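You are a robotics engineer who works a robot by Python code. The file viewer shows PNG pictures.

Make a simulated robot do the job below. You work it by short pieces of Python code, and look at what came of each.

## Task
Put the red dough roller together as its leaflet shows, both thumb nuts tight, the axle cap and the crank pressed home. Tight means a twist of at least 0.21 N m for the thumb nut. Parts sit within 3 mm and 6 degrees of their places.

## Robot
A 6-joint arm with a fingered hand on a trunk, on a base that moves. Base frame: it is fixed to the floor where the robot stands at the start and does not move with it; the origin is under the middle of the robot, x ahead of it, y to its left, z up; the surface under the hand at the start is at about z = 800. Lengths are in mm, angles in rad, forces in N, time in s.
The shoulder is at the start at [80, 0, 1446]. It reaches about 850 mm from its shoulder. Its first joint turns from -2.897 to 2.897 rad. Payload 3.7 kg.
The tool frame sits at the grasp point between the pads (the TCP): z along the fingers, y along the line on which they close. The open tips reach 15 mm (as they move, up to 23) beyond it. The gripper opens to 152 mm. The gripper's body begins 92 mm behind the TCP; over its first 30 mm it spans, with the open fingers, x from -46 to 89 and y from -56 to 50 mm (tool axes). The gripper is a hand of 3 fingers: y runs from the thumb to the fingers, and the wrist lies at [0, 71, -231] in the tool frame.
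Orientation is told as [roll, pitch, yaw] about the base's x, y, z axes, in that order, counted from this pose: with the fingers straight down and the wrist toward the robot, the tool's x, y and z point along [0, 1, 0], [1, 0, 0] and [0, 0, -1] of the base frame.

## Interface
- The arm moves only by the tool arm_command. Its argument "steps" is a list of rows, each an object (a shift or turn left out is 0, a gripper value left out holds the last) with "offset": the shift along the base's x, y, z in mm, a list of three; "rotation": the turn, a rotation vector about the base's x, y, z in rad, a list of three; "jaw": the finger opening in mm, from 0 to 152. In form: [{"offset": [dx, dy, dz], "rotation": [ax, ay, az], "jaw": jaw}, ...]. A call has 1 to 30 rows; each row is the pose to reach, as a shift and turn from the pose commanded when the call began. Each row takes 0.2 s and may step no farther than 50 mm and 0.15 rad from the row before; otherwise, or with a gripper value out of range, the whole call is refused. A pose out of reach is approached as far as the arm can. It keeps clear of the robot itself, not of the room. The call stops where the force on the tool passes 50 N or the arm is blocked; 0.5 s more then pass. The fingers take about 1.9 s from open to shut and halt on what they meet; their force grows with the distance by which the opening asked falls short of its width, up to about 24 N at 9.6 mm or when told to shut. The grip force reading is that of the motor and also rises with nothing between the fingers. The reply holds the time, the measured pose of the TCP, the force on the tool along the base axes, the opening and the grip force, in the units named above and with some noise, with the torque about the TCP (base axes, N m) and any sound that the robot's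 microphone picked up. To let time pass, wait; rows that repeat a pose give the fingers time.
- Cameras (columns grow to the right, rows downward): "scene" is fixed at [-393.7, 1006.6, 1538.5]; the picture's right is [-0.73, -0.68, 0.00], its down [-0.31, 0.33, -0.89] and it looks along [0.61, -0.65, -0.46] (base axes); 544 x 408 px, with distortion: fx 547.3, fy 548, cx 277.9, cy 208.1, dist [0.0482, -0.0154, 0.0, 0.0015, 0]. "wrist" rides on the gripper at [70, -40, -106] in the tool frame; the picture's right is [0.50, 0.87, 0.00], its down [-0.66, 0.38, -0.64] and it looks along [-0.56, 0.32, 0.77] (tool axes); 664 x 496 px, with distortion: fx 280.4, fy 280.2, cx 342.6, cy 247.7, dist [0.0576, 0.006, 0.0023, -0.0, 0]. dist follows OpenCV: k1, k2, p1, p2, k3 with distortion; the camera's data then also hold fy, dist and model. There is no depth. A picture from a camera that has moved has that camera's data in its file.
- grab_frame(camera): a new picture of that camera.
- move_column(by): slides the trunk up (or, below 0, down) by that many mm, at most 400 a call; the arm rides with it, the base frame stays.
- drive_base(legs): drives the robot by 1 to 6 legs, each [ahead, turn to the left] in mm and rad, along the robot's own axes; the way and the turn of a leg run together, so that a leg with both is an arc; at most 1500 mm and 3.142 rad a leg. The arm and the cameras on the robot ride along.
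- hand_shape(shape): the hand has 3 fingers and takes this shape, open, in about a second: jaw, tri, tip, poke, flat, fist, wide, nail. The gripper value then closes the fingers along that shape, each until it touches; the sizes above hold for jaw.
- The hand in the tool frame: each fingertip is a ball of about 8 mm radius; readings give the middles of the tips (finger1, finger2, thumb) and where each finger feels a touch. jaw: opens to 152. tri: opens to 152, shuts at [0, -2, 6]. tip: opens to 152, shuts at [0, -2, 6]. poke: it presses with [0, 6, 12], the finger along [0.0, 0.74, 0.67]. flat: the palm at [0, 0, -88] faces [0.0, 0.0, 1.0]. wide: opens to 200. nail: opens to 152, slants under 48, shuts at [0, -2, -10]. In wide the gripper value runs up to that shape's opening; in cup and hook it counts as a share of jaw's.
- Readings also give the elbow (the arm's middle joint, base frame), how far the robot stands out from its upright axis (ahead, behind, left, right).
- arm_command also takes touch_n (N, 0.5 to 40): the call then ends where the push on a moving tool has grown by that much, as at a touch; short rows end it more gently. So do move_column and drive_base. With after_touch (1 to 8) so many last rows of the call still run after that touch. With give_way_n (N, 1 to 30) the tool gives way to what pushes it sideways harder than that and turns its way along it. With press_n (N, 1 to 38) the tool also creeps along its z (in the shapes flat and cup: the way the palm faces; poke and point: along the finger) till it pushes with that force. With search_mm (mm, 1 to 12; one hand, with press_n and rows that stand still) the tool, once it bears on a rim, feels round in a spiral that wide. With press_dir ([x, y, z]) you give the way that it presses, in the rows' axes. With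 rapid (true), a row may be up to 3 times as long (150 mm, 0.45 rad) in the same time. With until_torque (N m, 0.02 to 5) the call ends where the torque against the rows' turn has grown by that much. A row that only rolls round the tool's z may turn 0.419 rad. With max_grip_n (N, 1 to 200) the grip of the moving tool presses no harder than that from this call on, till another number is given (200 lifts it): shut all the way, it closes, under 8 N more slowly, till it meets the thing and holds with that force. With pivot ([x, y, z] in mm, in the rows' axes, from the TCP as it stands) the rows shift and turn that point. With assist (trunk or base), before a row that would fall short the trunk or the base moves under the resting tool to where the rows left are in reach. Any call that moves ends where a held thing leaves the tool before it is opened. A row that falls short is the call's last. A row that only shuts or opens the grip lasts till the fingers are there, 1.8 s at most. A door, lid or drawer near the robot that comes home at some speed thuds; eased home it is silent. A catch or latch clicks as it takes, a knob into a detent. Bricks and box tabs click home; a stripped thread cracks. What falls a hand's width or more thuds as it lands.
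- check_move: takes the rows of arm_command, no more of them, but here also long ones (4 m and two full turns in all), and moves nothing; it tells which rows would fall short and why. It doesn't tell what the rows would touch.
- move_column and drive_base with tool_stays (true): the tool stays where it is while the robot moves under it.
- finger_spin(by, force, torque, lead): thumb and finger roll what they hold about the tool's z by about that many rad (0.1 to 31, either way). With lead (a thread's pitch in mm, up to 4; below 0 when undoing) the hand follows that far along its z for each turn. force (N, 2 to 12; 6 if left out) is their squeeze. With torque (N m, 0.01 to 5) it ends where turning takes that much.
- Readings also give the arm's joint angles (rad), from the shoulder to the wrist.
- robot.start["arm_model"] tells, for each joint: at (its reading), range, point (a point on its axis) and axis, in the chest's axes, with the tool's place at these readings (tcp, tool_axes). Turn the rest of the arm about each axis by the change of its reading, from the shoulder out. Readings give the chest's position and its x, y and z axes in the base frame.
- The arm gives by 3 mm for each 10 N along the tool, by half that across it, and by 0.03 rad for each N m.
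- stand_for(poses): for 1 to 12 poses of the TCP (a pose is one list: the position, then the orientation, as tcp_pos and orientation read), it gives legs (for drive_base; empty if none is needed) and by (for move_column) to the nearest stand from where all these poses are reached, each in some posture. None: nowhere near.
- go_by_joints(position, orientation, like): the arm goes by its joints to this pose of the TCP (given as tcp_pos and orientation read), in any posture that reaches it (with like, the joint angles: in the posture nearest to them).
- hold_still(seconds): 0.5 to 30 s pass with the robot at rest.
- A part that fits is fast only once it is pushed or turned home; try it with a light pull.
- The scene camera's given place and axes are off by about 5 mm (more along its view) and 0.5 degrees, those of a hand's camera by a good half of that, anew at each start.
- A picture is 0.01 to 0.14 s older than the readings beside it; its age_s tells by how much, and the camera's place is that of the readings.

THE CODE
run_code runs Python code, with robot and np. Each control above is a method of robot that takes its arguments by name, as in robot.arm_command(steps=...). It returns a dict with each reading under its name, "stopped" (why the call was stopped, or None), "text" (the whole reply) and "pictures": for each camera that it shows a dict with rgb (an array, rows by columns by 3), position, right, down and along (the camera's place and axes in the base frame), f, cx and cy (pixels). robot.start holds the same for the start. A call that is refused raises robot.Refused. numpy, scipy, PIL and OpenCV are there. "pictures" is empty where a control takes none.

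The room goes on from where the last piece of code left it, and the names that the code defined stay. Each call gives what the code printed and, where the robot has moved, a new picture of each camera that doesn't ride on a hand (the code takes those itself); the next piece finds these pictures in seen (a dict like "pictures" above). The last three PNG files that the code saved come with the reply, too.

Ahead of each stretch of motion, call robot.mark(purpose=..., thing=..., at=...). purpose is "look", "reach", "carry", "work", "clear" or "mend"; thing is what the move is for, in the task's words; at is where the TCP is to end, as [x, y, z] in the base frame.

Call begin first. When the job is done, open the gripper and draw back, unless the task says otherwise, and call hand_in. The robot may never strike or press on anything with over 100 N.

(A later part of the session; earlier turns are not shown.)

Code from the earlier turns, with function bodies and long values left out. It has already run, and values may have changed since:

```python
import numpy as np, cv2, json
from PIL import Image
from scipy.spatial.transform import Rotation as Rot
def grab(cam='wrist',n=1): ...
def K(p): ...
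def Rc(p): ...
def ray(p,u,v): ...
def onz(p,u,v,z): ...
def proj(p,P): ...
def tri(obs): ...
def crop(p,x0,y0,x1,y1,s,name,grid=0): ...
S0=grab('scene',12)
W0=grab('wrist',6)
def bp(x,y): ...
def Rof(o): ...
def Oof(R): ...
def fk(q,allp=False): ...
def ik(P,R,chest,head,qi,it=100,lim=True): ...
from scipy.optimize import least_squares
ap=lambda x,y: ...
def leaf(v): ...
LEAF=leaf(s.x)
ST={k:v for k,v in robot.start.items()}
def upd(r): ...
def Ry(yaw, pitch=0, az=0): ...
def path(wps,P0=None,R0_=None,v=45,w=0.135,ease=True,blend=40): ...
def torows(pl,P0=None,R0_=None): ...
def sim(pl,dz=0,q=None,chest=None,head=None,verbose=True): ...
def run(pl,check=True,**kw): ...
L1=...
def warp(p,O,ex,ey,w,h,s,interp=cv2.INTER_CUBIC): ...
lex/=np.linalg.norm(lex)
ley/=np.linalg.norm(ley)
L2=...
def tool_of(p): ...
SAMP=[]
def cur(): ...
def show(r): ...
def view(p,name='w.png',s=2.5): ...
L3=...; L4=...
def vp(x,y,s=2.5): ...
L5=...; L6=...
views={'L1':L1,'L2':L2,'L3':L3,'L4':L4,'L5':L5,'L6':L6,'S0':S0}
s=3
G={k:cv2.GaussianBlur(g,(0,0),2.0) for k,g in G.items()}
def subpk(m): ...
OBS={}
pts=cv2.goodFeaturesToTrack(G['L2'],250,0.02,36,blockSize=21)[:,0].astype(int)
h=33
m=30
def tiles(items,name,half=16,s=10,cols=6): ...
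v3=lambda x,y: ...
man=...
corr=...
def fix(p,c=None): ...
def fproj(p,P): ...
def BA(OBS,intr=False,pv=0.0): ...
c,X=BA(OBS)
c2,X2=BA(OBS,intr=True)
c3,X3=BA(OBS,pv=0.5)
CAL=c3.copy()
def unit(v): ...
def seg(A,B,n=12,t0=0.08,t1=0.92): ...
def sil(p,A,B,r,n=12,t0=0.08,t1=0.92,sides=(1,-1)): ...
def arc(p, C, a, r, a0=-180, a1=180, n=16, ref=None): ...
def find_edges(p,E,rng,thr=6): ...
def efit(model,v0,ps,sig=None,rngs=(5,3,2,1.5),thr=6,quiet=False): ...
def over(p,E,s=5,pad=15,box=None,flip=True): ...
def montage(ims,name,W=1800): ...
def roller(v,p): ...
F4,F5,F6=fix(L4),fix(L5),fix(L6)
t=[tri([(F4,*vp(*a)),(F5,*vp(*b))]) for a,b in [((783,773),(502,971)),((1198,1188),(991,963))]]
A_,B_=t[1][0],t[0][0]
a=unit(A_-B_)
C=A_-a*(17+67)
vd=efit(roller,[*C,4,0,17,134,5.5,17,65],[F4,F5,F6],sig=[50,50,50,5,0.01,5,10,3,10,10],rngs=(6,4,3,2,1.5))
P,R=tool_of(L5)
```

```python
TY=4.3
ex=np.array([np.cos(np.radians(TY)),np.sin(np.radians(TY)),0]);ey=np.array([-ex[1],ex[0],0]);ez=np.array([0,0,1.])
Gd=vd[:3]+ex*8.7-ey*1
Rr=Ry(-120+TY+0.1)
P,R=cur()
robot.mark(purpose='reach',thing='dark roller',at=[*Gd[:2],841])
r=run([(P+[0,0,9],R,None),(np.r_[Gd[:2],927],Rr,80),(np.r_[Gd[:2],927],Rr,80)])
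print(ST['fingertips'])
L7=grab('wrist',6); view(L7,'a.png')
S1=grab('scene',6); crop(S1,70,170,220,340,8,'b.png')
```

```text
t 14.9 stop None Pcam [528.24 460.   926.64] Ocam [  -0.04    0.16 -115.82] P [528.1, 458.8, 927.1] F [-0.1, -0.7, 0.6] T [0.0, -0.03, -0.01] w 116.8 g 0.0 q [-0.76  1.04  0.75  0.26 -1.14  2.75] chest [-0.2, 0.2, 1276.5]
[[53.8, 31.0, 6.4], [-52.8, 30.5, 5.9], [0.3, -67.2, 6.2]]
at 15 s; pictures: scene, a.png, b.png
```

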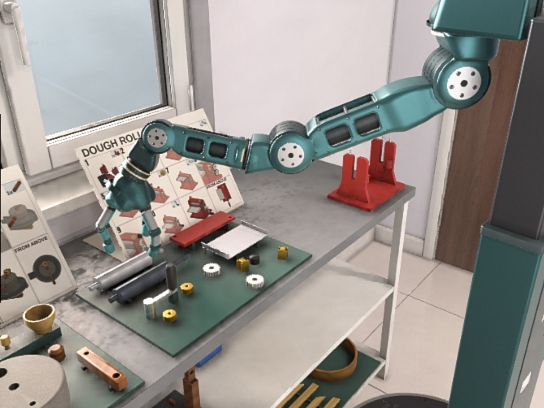

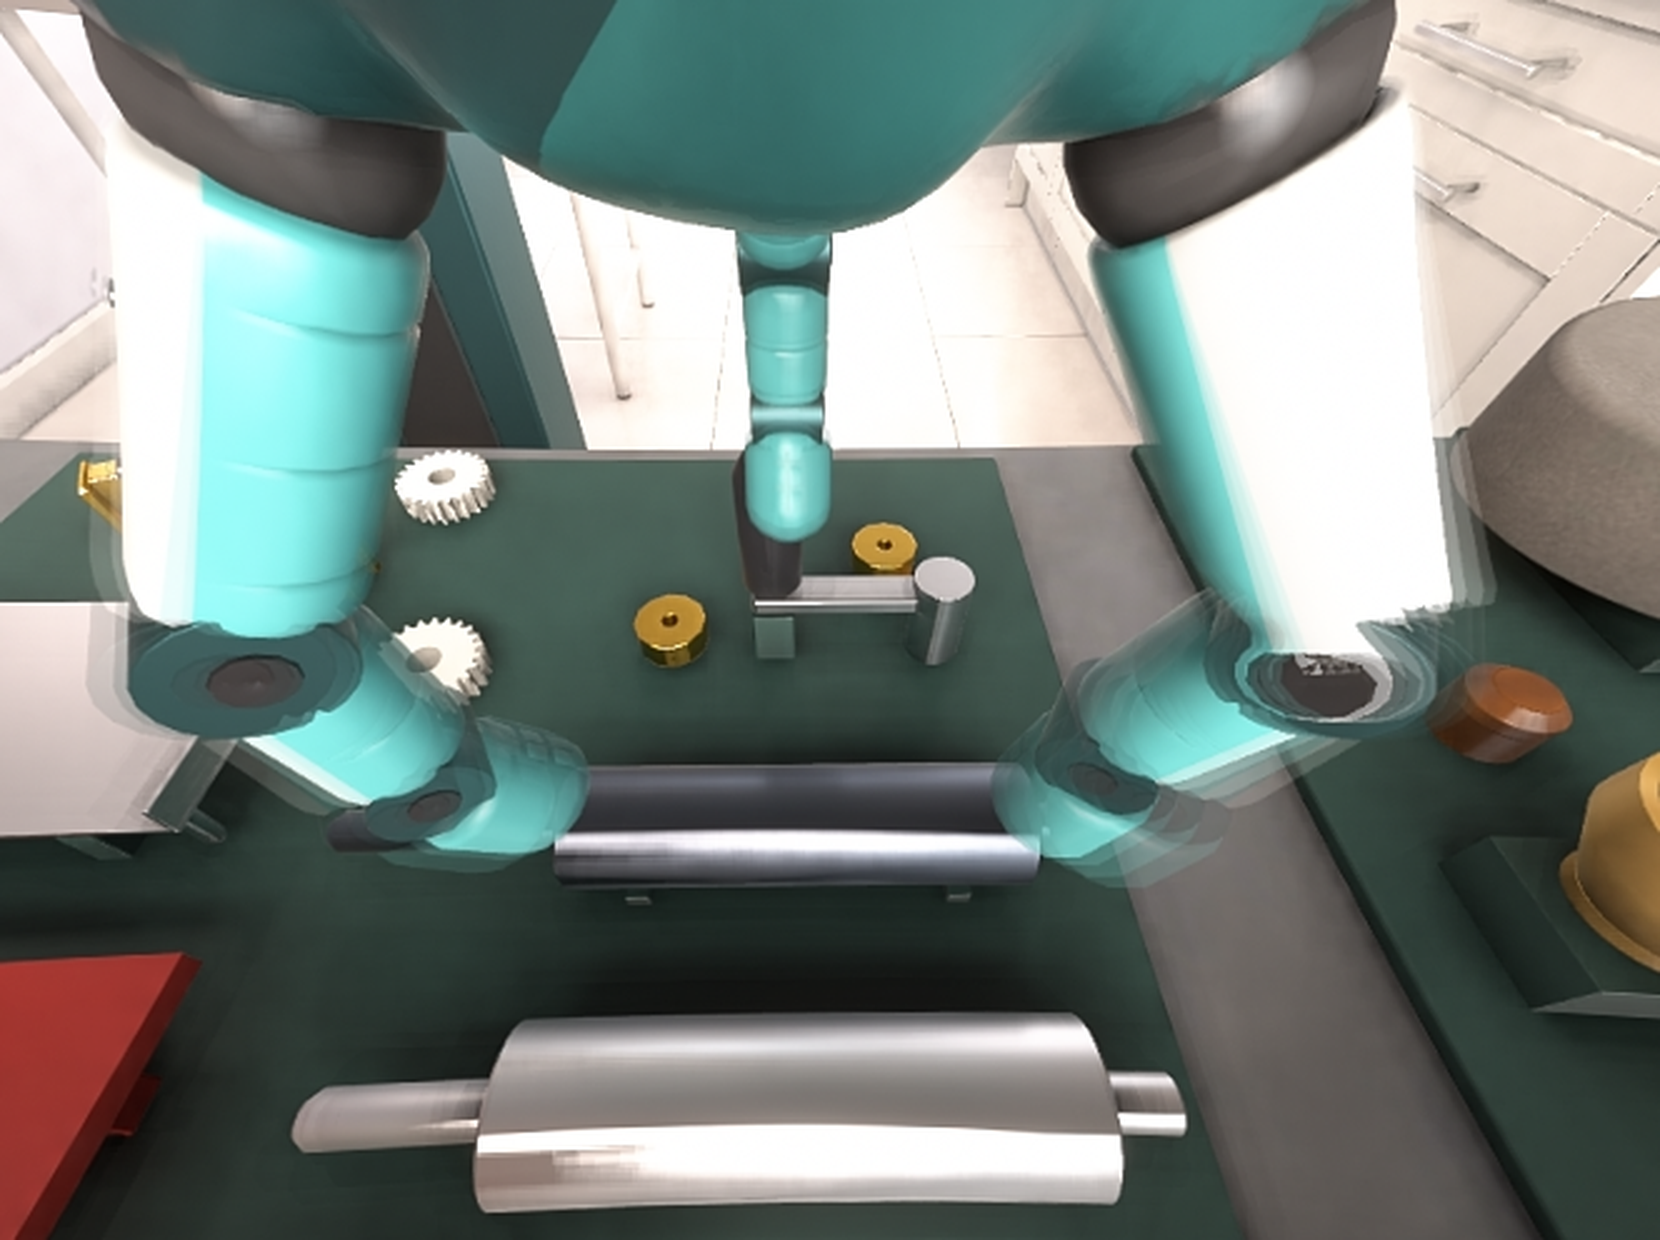

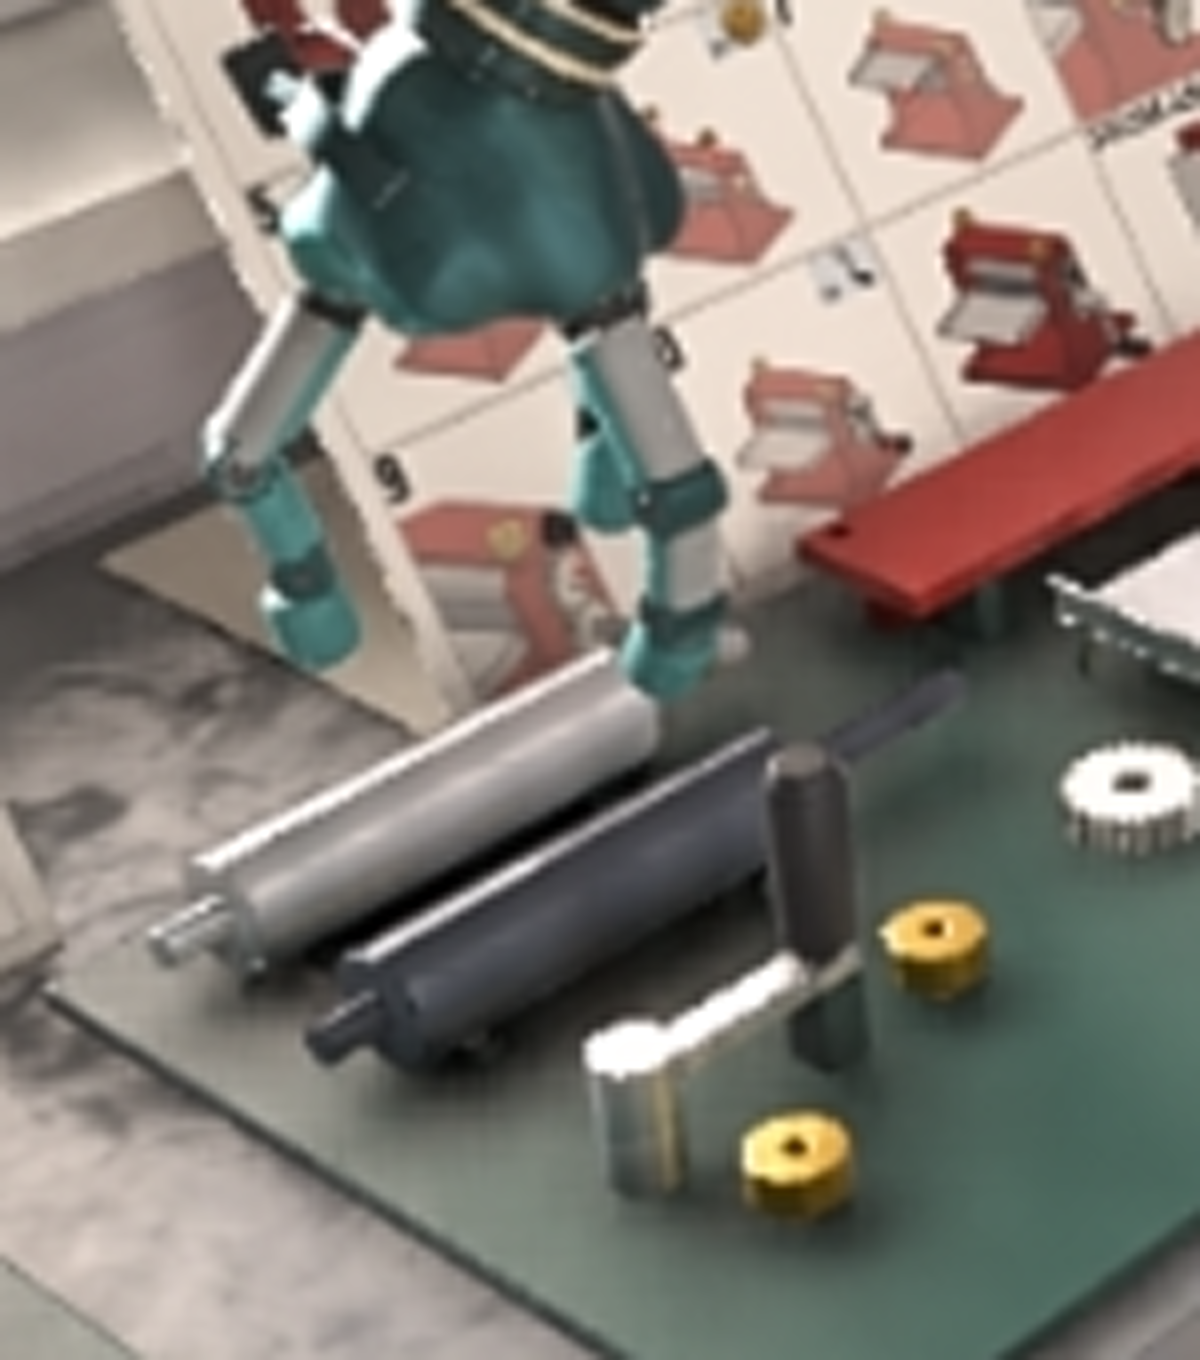

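```python
def grab(cam='wrist',n=6):
    last=None
    for i in range(12):   # wait till the picture is still
        p=robot.grab_frame(camera=cam)['pictures'][cam];g=cv2.GaussianBlur(p['rgb'].astype(np.float32),(0,0),1.5)
        if last is not None and np.percentile(np.abs(g-last),99.8)<7: break
        last=g
    ps=[robot.grab_frame(camera=cam)['pictures'][cam] for i in range(n)]
    p=dict(ps[-1]); p['rgb']=np.mean([q['rgb'].astype(np.float32) for q in ps],0).round().astype(np.uint8)
    for k in ['position','right','down','along']: p[k]=np.mean([np.array(q[k],float) for q in ps],0)
    return p
def onplane(p,u,v,Q,n):
    d=ray(p,u,v);o=p['position'];return o+d*((np.array(Q)-o)@n)/(d@n)
L7=grab();F7=fix(L7); view(L7,'a.png',2)
def finger_pt(p,x,y,s=2.5,off=10.5):
    P,R=tool_of(p['raw']);X=R.T@(onplane(p,*vp(x,y,s),P+R@np.array([off,0,0]),R[:,0])-P);return X
print('thumb joints open',finger_pt(F5,1322,685),finger_pt(F5,1283,862))
print('finger1 chk')
def crank(v,p):
    hx,hy,x,y,zt,rh,zh,r=v
    H=np.array([hx,hy,0.]);G=np.array([x,y,0.])
    return np.vstack([arc(p,H+ez*zh,ez,rh,n=16),sil(p,H+ez*808,H+ez*832,rh,6),arc(p,G+ez*zt,ez,r-3,n=12),sil(p,G+ez*(zt-8),G+ez*(zt-20),r,6)])
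print(tri([(F5,*vp(901,778)),(F6,*vp(949,554)),(F7,*vp(944,579))]),tri([(F4,*vp(1146,791)),(F5,*vp(780,728))]))
```

```text
thumb joints open [ 10.5  -69.17 -50.28] [ 10.5  -80.35 -18.57]
finger1 chk
(array([428.38, 509.66, 846.87]), [array([-0.1, -0. ]), array([ 0.7, -0.2]), array([-0.5,  0.2])]) (array([450.63, 447.36, 927.7 ]), [array([-0.5,  0.3]), array([ 0.2, -0.5])])
at 15 s; pictures: a.png
```

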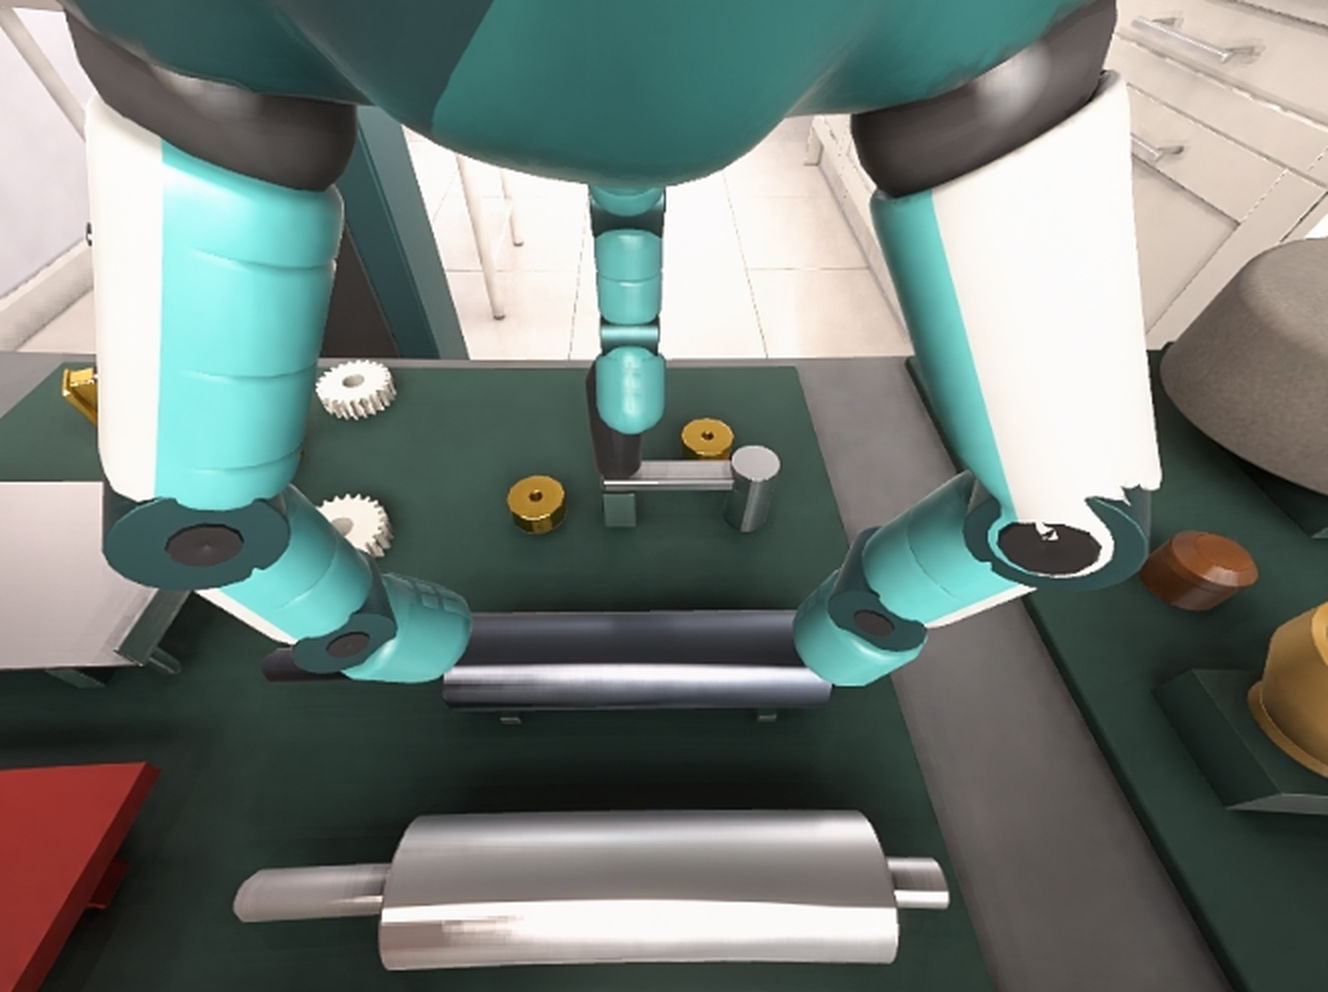

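```python
P,R=cur()
show(robot.move_column(by=-70)); print(ST['fingertips'])
P,R=cur()
r=run([(np.r_[Gd[:2],843],Rr,None),(np.r_[Gd[:2],834],Rr,None)])
print(ST['fingertips'])
L8=grab();F8=fix(L8);view(L8,'a.png',2)
```

```text
t 17.0 stop None Pcam [530.43 459.77 858.78] Ocam [  -0.      0.18 -115.72] P [529.3, 459.5, 857.7] F [-0.1, -0.3, -0.4] T [0.0, -0.05, 0.0] w 79.7 g 0.1 q [-0.76  1.04  0.74  0.26 -1.13  2.75] chest [-1.4, -0.2, 1206.8]
[[41.1, 24.5, 5.6], [-40.6, 23.8, 5.7], [0.2, -50.2, 7.3]]
t 17.9 stop None Pcam [529.57 463.51 831.75] Ocam [  -0.27   -0.46 -115.79] P [528.3, 462.8, 831.4] F [0.5, 0.2, 0.7] T [0.0, 0.02, 0.0] w 79.7 g 0.0 q [-0.76  1.06  0.6   0.27 -1.03  2.72] chest [-1.3, -0.1, 1206.8]
[[41.1, 24.5, 5.6], [-40.6, 23.8, 5.7], [0.2, -50.2, 7.3]]
at 18 s; pictures: scene, a.png
```

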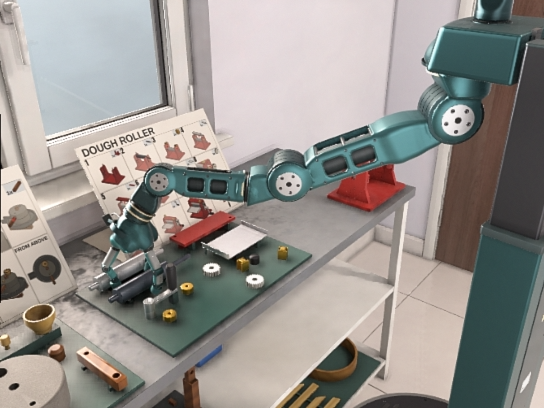

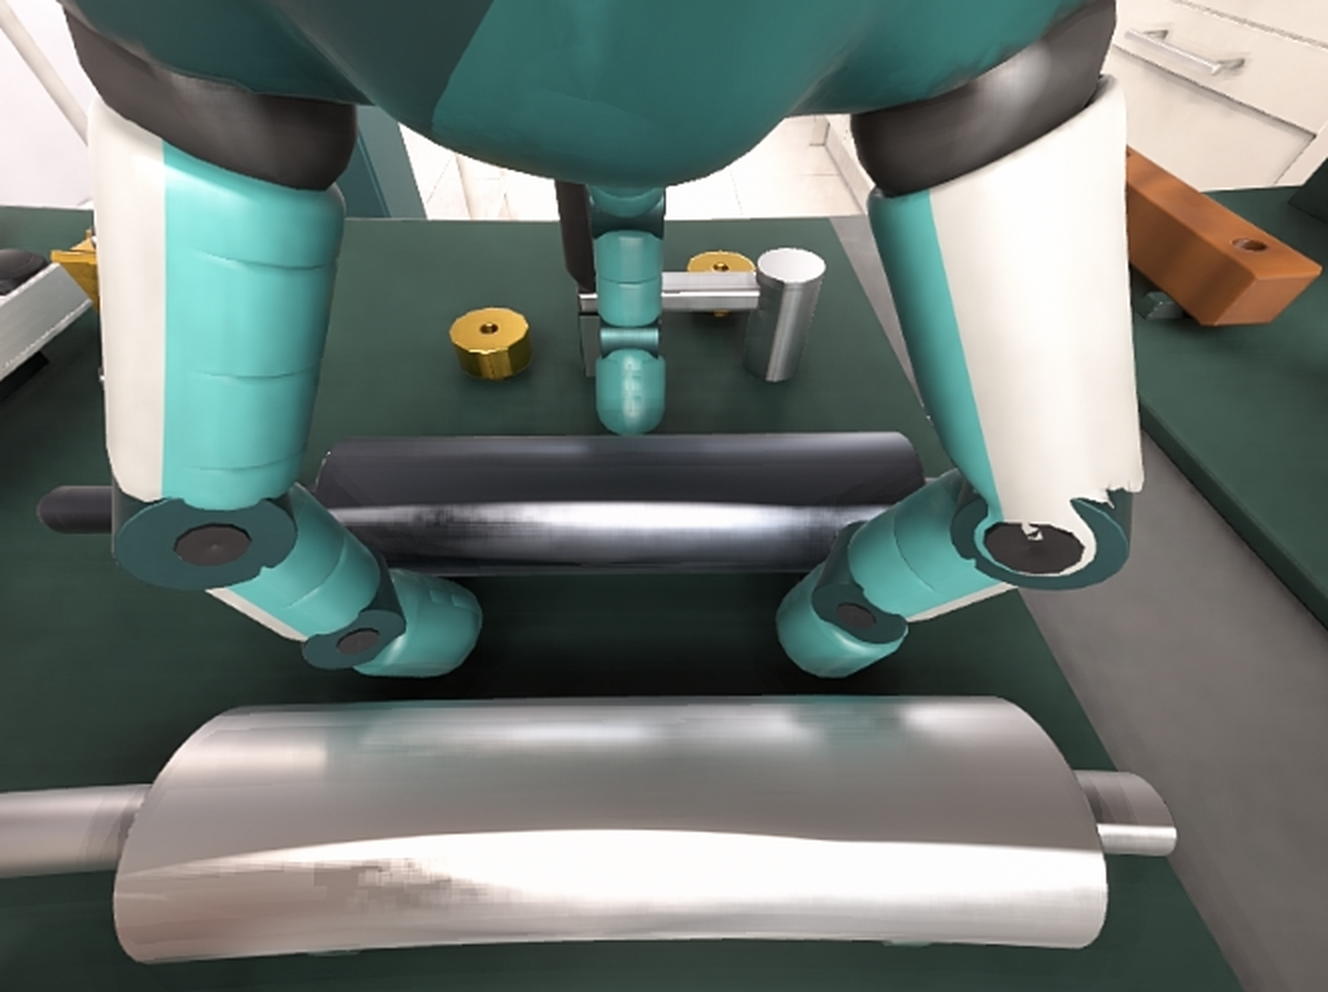

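```python
def jaw(j,n=1,**kw):
    r=robot.arm_command(steps=[{'jaw':j}]*n,**kw); show(r); print('tips',r['fingertips']); return r
r=jaw(0)
robot.mark(purpose='carry',thing='dark roller',at=[450,-310,1010])
show(robot.move_column(by=60)); print(ST['fingertips'])
L9=grab();F9=fix(L9);view(L9,'a.png',2)
```

```text
t 19.6 stop None Pcam [530.39 462.89 832.18] Ocam [  -0.17   -0.38 -115.81] P [529.7, 461.5, 831.9] F [3.2, -0.2, 0.4] T [-0.04, 0.01, 0.02] w 44.7 g 0.0 q [-0.76  1.06  0.6   0.27 -1.03  2.72] chest [0.8, -0.4, 1206.8]
   > mean force: [0.66, -0.03, 0.1]
   > touch: [[20.3, 17.7, 6.4], [-23.4, 13.6, 7.5], -]
tips [[25.5, 15.4, 7.0], [-29.7, 16.9, 7.0], [-0.2, -31.9, 6.0]]
t 20.9 stop None Pcam [527.86 462.36 891.51] Ocam [  -0.19   -0.38 -115.7 ] P [526.8, 462.3, 889.9] F [0.2, 0.0, -0.4] T [0.02, 0.0, 0.01] w 38.1 g 0.0 q [-0.76  1.06  0.63  0.27 -1.05  2.73] chest [0.7, 1.3, 1262.7]
[[9.6, 5.8, 5.8], [-29.4, 17.7, 6.5], [0.7, -30.7, 5.6]]
at 23 s; pictures: scene, a.png
```

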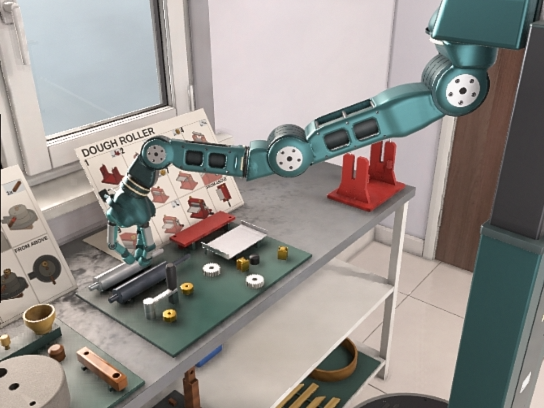

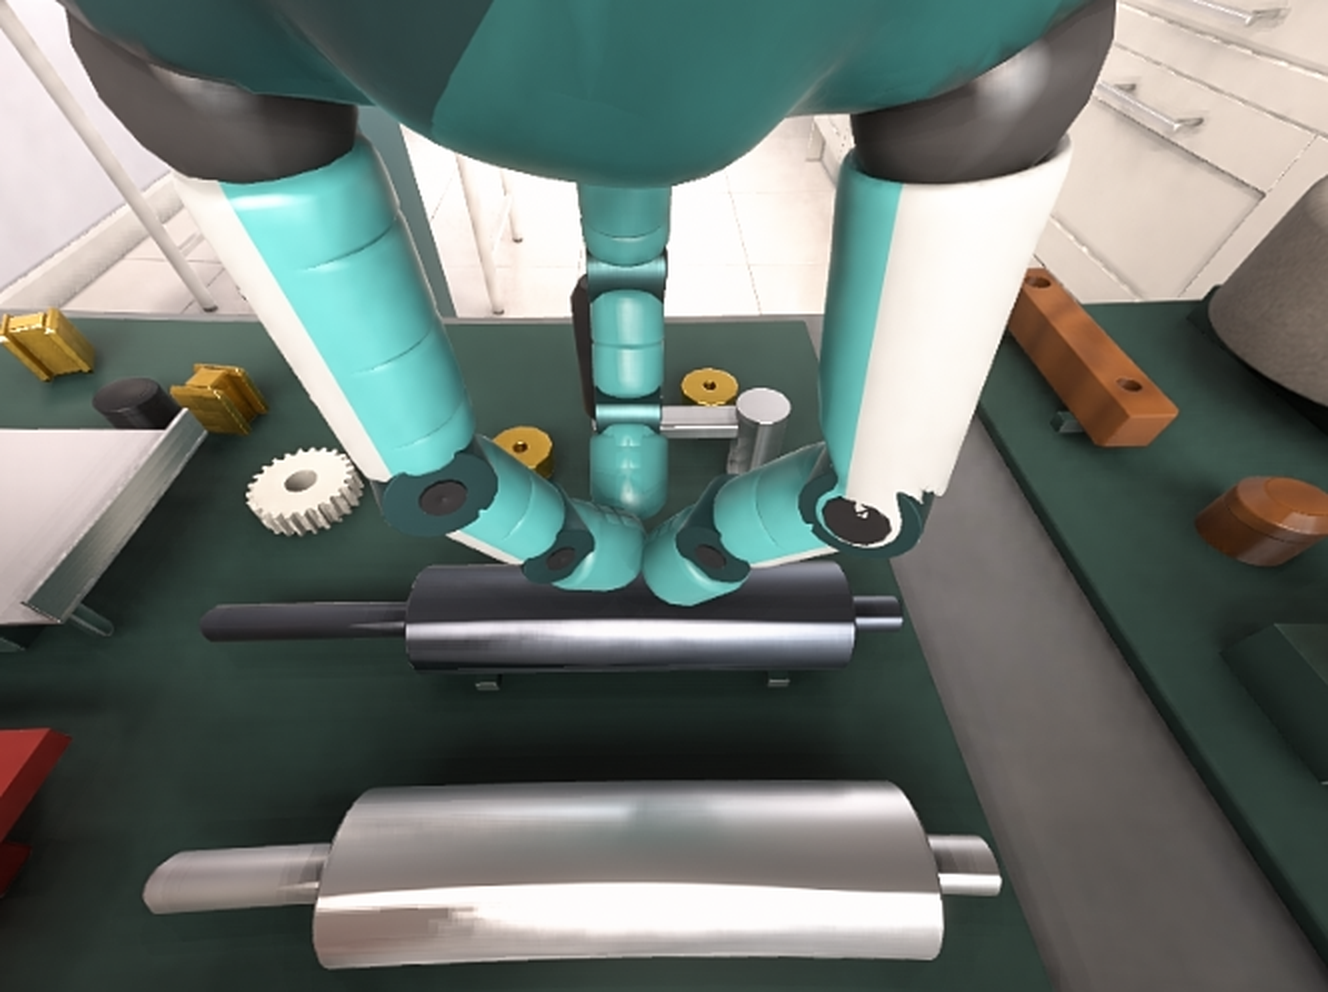

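```python
vd[7]=6;vd[8]=20.5;vd[9]=71
sg=[50,50,50,5,0.01,5,10,.3,10,10]
v9=efit(roller,vd,[F9],sig=[5,5,.01,2,.01,.01,.01,.01,3,3],rngs=(3,2,1.5))
Gd=vd[:3]+ex*7.7-ey*1
robot.mark(purpose='mend',thing='dark roller',at=[*Gd[:2],833])
r=jaw(76)
P,R=cur()
show(robot.move_column(by=-45))
r=run([(np.r_[Gd[:2],837],Rr,None),(np.r_[Gd[:2],834],Rr,None)])
r=jaw(0)
for i in range(4):
    if ST['grip_force']>15: break
    show(robot.hold_still(seconds=0.5)); print(ST['fingertips'])
L9=grab();F9=fix(L9);view(L9,'a.png',2)
```

```text
fit [520.95 460.37 830.21   4.52  -0.    17.91 137.4    6.    21.57  68.87] 
  sd [0.04 0.06 0.01 0.03 0.01 0.01 0.01 0.01 0.16 0.14] n 86 med px 0.22 inl 0.87
t 23.7 stop None Pcam [528.28 462.05 891.88] Ocam [  -0.2    -0.34 -115.72] P [527.7, 461.7, 891.7] F [0.0, 1.0, 0.3] T [0.0, 0.01, -0.02] w 75.8 g 0.0 q [-0.76  1.06  0.63  0.27 -1.05  2.73] chest [0.8, 1.2, 1262.7]
   > mean force: [-0.03, -0.17, 0.05]
tips [[39.3, 23.0, 5.5], [-40.2, 23.8, 6.3], [0.0, -45.6, 6.1]]
t 24.9 stop None Pcam [529.48 462.46 847.22] Ocam [  -0.3    -0.36 -115.91] P [528.2, 462.0, 847.2] F [0.0, -0.4, 0.4] T [0.0, 0.03, -0.01] w 75.8 g 0.1 q [-0.76  1.06  0.6   0.27 -1.02  2.72] chest [-0.5, -0.0, 1223.3]
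t 25.7 stop None Pcam [528.42 461.69 832.67] Ocam [  -0.09    0.07 -115.39] P [528.9, 460.9, 833.2] F [-0.5, -0.1, -0.4] T [0.01, 0.02, 0.01] w 75.8 g 0.1 q [-0.76  1.04  0.59  0.29 -0.99  2.69] chest [-0.2, 0.3, 1223.3]
t 27.4 stop None Pcam [529.01 461.49 833.1 ] Ocam [  -0.05    0.1  -115.38] P [529.4, 460.7, 833.6] F [1.7, -0.8, 0.6] T [-0.01, 0.01, 0.05] w 47.3 g 0.0 q [-0.76  1.04  0.59  0.29 -0.99  2.69] chest [-0.0, 0.1, 1223.3]
   > mean force: [0.49, 0.03, 0.16]
   > touch: [[21.6, 19.0, 6.9], [-22.9, 13.7, 7.1], -]
tips [[27.1, 16.8, 6.6], [-29.9, 17.0, 7.1], [0.4, -33.8, 6.4]]
t 27.9 stop None Pcam [530.37 460.43 834.8 ] Ocam [   0.03    0.1  -115.23] P [530.4, 460.8, 834.7] F [4.1, -1.6, 0.6] T [-0.01, -0.05, 0.07] w 45.2 g 4.5 q [-0.76  1.04  0.59  0.29 -0.99  2.69] chest [0.8, -0.2, 1224.0]
   > mean force: [2.42, -0.7, 0.58]
   > touch: [[20.2, 17.7, 7.6], [-24.2, 13.1, 7.1], -]
[[24.8, 14.1, 7.6], [-29.9, 17.0, 7.1], [0.4, -33.8, 6.4]]
t 28.6 stop None Pcam [532.15 459.94 834.27] Ocam [   0.17    0.17 -115.31] P [531.5, 460.0, 833.3] F [6.2, -0.4, -0.2] T [-0.02, -0.11, 0.03] w 40.2 g 24.2 q [-0.76  1.05  0.59  0.28 -0.98  2.69] chest [2.3, -0.5, 1223.2]
   > mean force: [5.6, -0.58, -0.06]
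   > touch: [[9.7, 9.9, 2.9], [-27.5, 16.4, 5.8], [-4.8, -14.0, 0.7]]
[[14.3, 8.3, 1.6], [-32.6, 19.7, 7.5], [-0.3, -16.0, -0.4]]
at 29 s; pictures: scene, a.png
```

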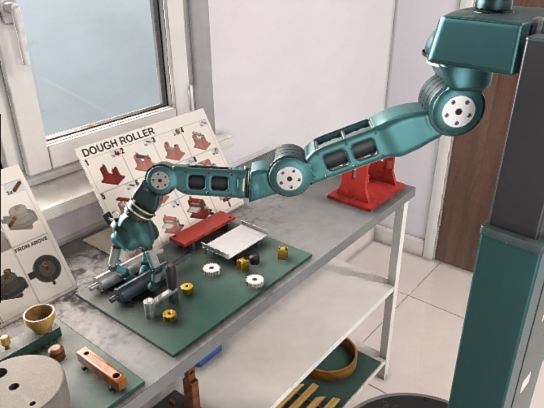

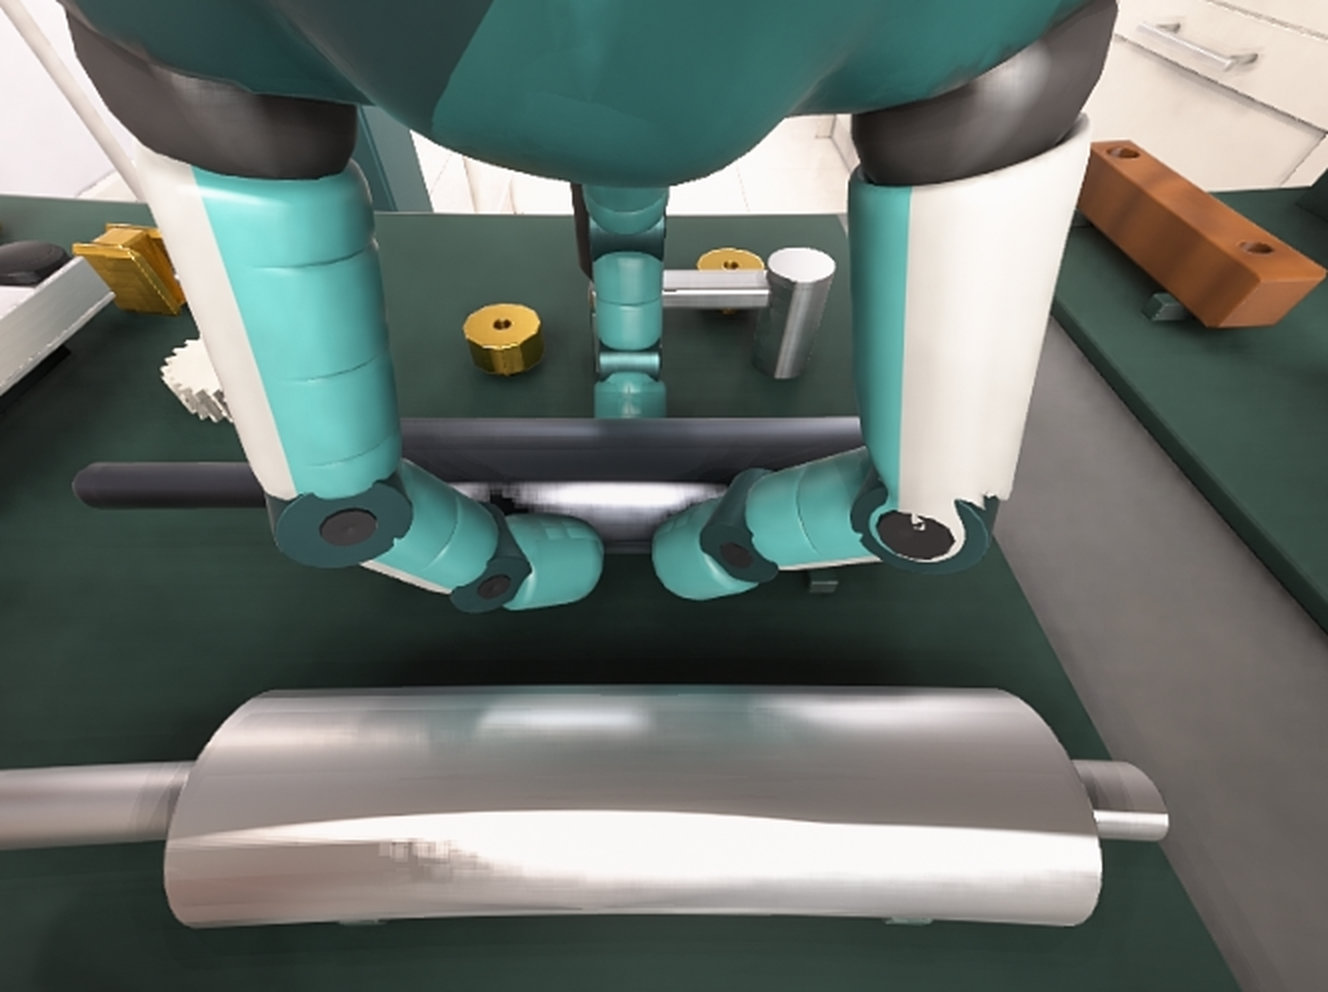

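```python
robot.mark(purpose='carry',thing='dark roller',at=[450,-310,1010])
P,R=cur()
r=run([(P+[-1.5,0,4],R,None),(P+[-3,0,12],R,None),(P+[-3,0,24],R,None),(P+[-3,0,24],R,None)])
print(ST['fingertips'])
L10=grab();F10=fix(L10);view(L10,'a.png',2)
```

```text
t 29.7 stop None Pcam [526.45 460.68 858.2 ] Ocam [   0.01    0.12 -115.31] P [526.8, 458.6, 857.2] F [-0.3, -0.7, -3.3] T [0.02, -0.06, 0.01] w 39.2 g 24.0 q [-0.76  1.03  0.72  0.26 -1.1   2.73] chest [0.4, -0.0, 1223.6]
   > touch: [[8.0, 10.3, 2.2], [-29.5, 16.8, 6.2], [-5.1, -10.9, 1.5]]
[[11.6, 7.8, 1.5], [-33.5, 19.3, 6.7], [-0.2, -15.2, 0.3]]
at 30 s; pictures: scene, a.png
```

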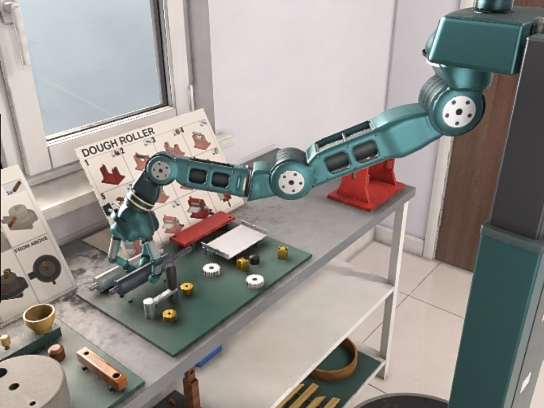

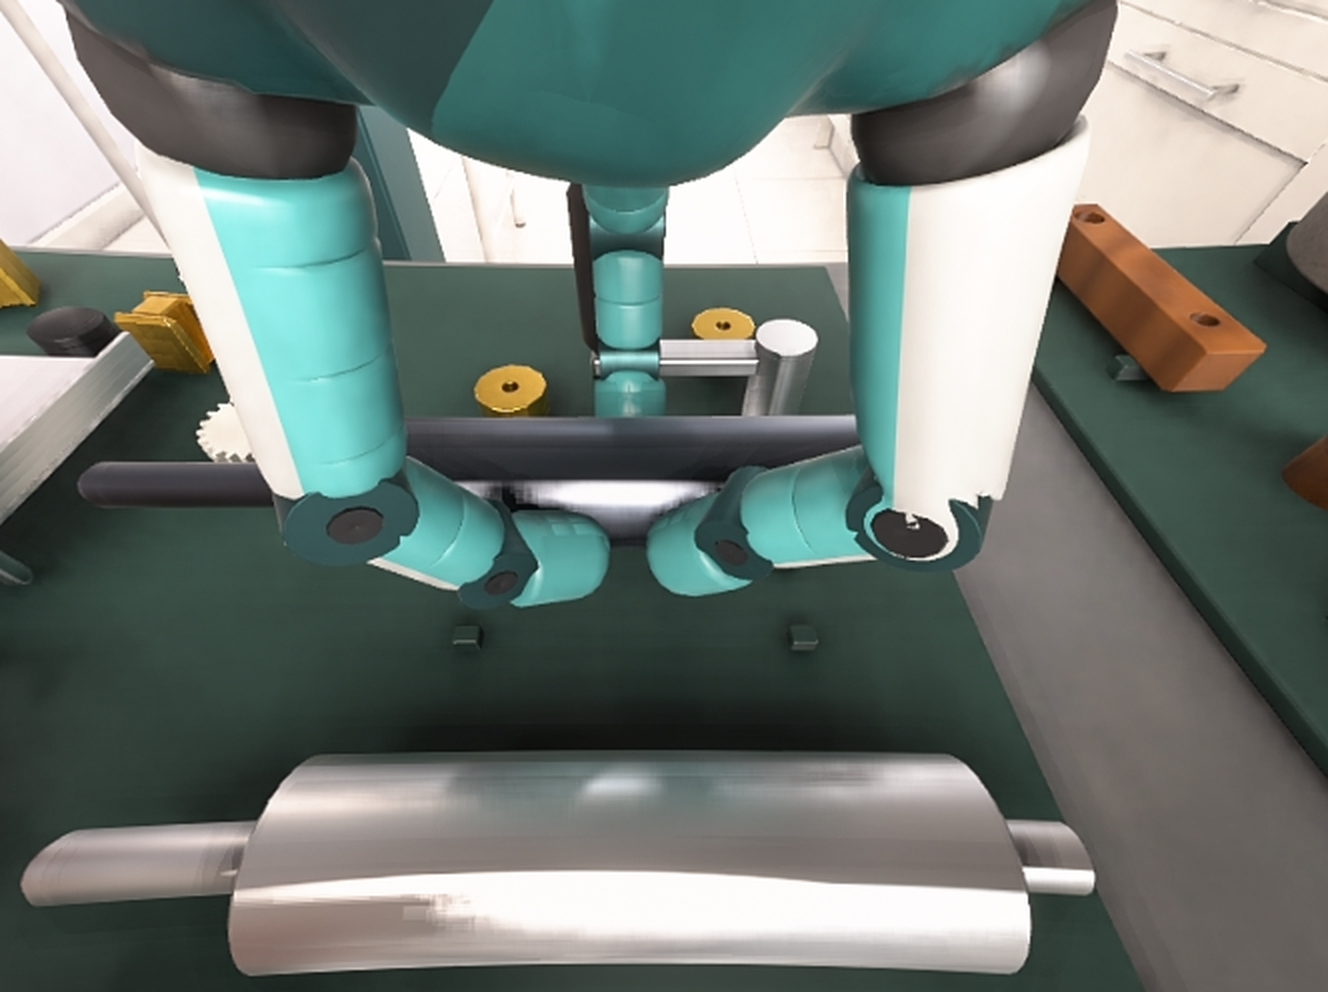

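```python
KP={'covL':bp(630,217),'covR':bp(961,104),'nut1':bp(700,517),'nut2':bp(597,680),'gear1':bp(850,407),'gear2':bp(1108,475)}
Xs=np.array([X3[k] for k in KP]+[[428.4,509.7,846.9]]);Us=np.array(list(KP.values())+[bp(470,605)])
s=least_squares(lambda c:np.r_[(fproj(fix(S0,c),Xs)-Us).ravel()/0.3,c[:3]/[5,5,12],c[3:]/0.009],np.zeros(6));SC=s.x;print(SC[:3],np.degrees(SC[3:]),s.fun*0.3)
FS0=fix(S0,SC);FW0=fix(W0)
cp=lambda x,y:(315+x/12-.5,125+y/12-.5)
print('baseRL',tri([(FS0,*cp(143,848)),(FW0,*vp(1328-549,992-470,2))]))
print('baseFL',tri([(FS0,*cp(668,1012)),(FW0,*vp(1328-193,992-362,2))]))
print('studL',tri([(FS0,*cp(424,275)),(FW0,*vp(1328-98,992-977,2))]))
for z in (810,):
    print([onz(FS0,*cp(*a),z) for a in [(143,848),(668,1012),(1087,708)]])
print(onz(FS0,*cp(425,352),957),onz(FS0,*cp(903,205),957))
pl=path([([590,230,1075],Rr),([585,-30,1085],Rr),([505,-200,1085],Rr),([455,-310,1075],Rr)],P0=np.array([526,460,1058.]),R0_=Rr)
o=sim(pl,dz=200)
o=sim(path([([455,-310,900],Rr)],P0=pl[-1][0],R0_=Rr),dz=200,q=o[-1][0])
```

```text
[10.36  7.92  0.88] [ 0.15 -0.34 -0.07] [-0.2  -0.53 -0.35 -0.13  0.16  0.07 -0.05  0.31  0.05  0.28 -0.03  0.3   0.39 -0.3   0.62  0.48  0.02  0.09 -0.2  -0.04]
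baseRL (array([ 512.83, -183.4 ,  815.48]), [array([-0.8,  0.5]), array([-2.4,  1.7])])
baseFL (array([ 366.98, -203.74,  812.4 ]), [array([-0.5,  0.5]), array([-2.1,  1.6])])
studL (array([ 456.45, -210.6 ,  988.05]), [array([-0.3, -3.8]), array([ 10.2, -31.1])])
[array([ 520.32, -196.94,  810.  ]), array([ 370.5, -211.4,  810. ]), array([ 391.52, -433.85,  810.  ])]
[ 454.66 -213.12  957.  ] [ 427.11 -376.53  957.  ]
[ 533.  436. 1060.] [-0.73  0.97  0.86  0.27 -1.18  2.72] err 0 0.00 elb [ 306.  199. 1259.] wr [ 502.  372. 1290.]
[ 545.  393. 1063.] [-0.65  0.89  1.03  0.31 -1.3   2.68] err 0 0.00 elb [ 309.  174. 1236.] wr [ 514.  329. 1294.]
[ 557.  350. 1066.] [-0.57  0.84  1.16  0.35 -1.39  2.63] err 0 0.00 elb [ 313.  150. 1221.] wr [ 526.  286. 1297.]
[ 569.  307. 1069.] [-0.49  0.8   1.24  0.39 -1.46  2.58] err 0 0.00 elb [ 319.  126. 1212.] wr [ 538.  243. 1300.]
[ 581.  264. 1073.] [-0.4   0.78  1.3   0.44 -1.52  2.53] err 0 0.00 elb [ 324.  104. 1206.] wr [ 550.  200. 1303.]
[ 590.  220. 1075.] [-0.32  0.76  1.35  0.48 -1.58  2.47] err 0 0.00 elb [ 329.   81. 1201.] wr [ 559.  156. 1306.]
[ 589.  175. 1077.] [-0.23  0.73  1.43  0.53 -1.66  2.43] err 0 0.00 elb [ 327.   57. 1192.] wr [ 558.  111. 1308.]
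[ 588.  130. 1079.] [-0.14  0.71  1.48  0.57 -1.72  2.38] err 0 0.00 elb [ 326.   34. 1187.] wr [ 558.   66. 1309.]
[ 587.   85. 1081.] [-0.05  0.7   1.51  0.62 -1.78  2.33] err 0 0.00 elb [ 326.   11. 1184.] wr [ 557.   22. 1311.]
[ 586.   40. 1082.] [ 0.05  0.7   1.52  0.66 -1.83  2.27] err 0 0.00 elb [ 326.  -12. 1184.] wr [ 556.  -23. 1313.]
[ 585.   -4. 1084.] [ 0.14  0.71  1.5   0.7  -1.88  2.21] err 0 0.00 elb [ 326.  -35. 1187.] wr [ 555.  -68. 1315.]
[ 577.  -47. 1085.] [ 0.23  0.71  1.51  0.74 -1.93  2.15] err 0 0.00 elb [ 322.  -58. 1187.] wr [ 546. -111. 1316.]
[ 558.  -88. 1085.] [ 0.33  0.69  1.54  0.78 -1.99  2.11] err 0 0.00 elb [ 311.  -79. 1182.] wr [ 527. -152. 1316.]
[ 539. -129. 1085.] [ 0.42  0.68  1.56  0.81 -2.01  2.06] err 11 0.05 elb [ 301. -100. 1181.] wr [ 508. -193. 1316.]
[ 519. -169. 1085.] [ 0.52  0.69  1.55  0.84 -2.01  2.  ] err 23 0.10 elb [ 292. -121. 1182.] wr [ 489. -234. 1317.]
[ 500. -210. 1084.] [ 0.61  0.7   1.52  0.86 -2.01  1.92] err 33 0.15 elb [ 282. -143. 1186.] wr [ 469. -275. 1317.]
[ 482. -251. 1080.] [ 0.71  0.73  1.46  0.86 -2.01  1.83] err 40 0.18 elb [ 273. -165. 1192.] wr [ 450. -317. 1314.]
[ 463. -292. 1077.] [ 0.79  0.76  1.37  0.85 -2.01  1.72] err 44 0.20 elb [ 263. -186. 1201.] wr [ 431. -358. 1311.]
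[ 455. -310. 1075.] [ 0.83  0.78  1.32  0.84 -2.01  1.67] err 45 0.20 elb [ 259. -197. 1206.] wr [ 423. -376. 1309.]
[ 455. -310. 1051.] [ 0.83  0.75  1.28  0.8  -2.01  1.61] err 34 0.15 elb [ 255. -191. 1198.] wr [ 424. -375. 1284.]
[ 455. -310. 1007.] [ 0.82  0.71  1.19  0.74 -2.01  1.5 ] err 12 0.05 elb [ 249. -183. 1188.] wr [ 424. -374. 1238.]
[ 455. -310.  963.] [ 0.82  0.69  1.06  0.7  -1.95  1.39] err 0 0.00 elb [ 246. -180. 1183.] wr [ 425. -374. 1194.]
[ 455. -310.  920.] [ 0.82  0.7   0.87  0.66 -1.81  1.28] err 0 0.00 elb [ 247. -181. 1185.] wr [ 425. -374. 1150.]
[ 455. -310.  900.] [ 0.82  0.72  0.76  0.65 -1.74  1.22] err 0 0.00 elb [ 250. -185. 1189.] wr [ 425. -374. 1131.]
at 30 s; pictures: none, as the robot has not moved
```

```python
show(robot.move_column(by=250))
pl=path([([585,230,1085],Rr),([580,-30,1060],Rr),([505,-180,1048],Rr),([480,-225,1045],Rr)])
o=sim(pl,verbose=False);print(max(x[1] for x in o),min(x[0][5] for x in o))
r=run(pl)
if r:
    print(ST['fingertips'])
    L11=grab();F11=fix(L11);view(L11,'a.png',2.5)
```

```text
t 33.4 stop None Pcam [ 527.48  461.83 1106.97] Ocam [   0.01    0.16 -115.3 ] P [526.9, 460.0, 1106.8] F [-0.8, -1.0, -4.6] T [0.05, -0.07, 0.0] w 39.1 g 23.8 q [-0.76  1.02  0.74  0.26 -1.11  2.74] chest [1.1, 0.4, 1469.0]
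   > touch: [[7.6, 10.0, 3.4], [-29.5, 17.1, 5.6], [-4.5, -12.3, 0.9]]
3.7852386391487363 -2.00713
NOT RUN: would fall short: row 18 (row 18: joint 5 at its end (1 is at the shoulder); short by 21.0 mm and 0.0 rad; no clear posture reaches the last pose from here; it does with the tool turned by [0.244, -0.105, 0.0] rad about the base axes; with assist the robot looks for a place from which the rows are in reach)
fingertips at the last pose, as now bent (base frame): [[486.0, -239.0, 1044.0], [441.0, -230.0, 1039.0], [485.0, -214.0, 1046.0]]
at 33 s; pictures: scene
```

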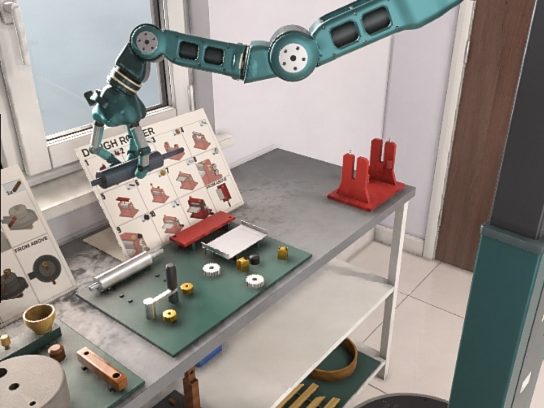

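```python
L11=grab();F11=fix(L11);S2=grab('scene',8);FS2=fix(S2,SC)
P11,R11=tool_of(L11)
def held_roller(v,p,dims=(18,138,6,21,70)):
    # v: centre in tool axes, two tilts of the axis
    P,R=p['tool']; r,L,ra,ls,ll=dims
    C=P+R@v[:3]; a=R@HA(v); A=C+a*L/2;B=C-a*L/2
    if p['rgb'].shape[1]==664:
        return np.vstack([sil(p,C+a*50,C-a*48,r,20,0,1,sides=(-1,)),sil(p,C+a*4,C-a*1,r,4,0,1,sides=(1,)),sil(p,B-a*28,B-a*(ll-5),ra,10,0,1),arc(p,B-a*ll,a,ra-1.5,-40,40,4)])
    return np.vstack([sil(p,A,B,r,20),sil(p,A+a*6,A+a*ls,ra,5,0.1,0.8),sil(p,B-a*10,B-a*ll,ra,8,0.1,0.85),arc(p,A,a,r,-180,180,12),arc(p,A+a*ls,a,ra,-180,180,6)])
def HA(v): return unit(A0+np.radians(v[3])*np.cross([0,0,1.],A0)+np.radians(v[4])*np.array([0,0,1.]))
A0=Rr.T@ey;print(A0)
F11['tool']=FS2['tool']=(P11,R11)
v0=np.array([-11.5,6.8,4,0,0.])
montage([over(F11,held_roller(v0,F11),s=4),over(FS2,held_roller(v0,FS2),s=12)],'a.png')
view(L11,'b.png',2)
```

```text
[-0.5  -0.87  0.  ]
at 33 s; pictures: a.png, b.png
```

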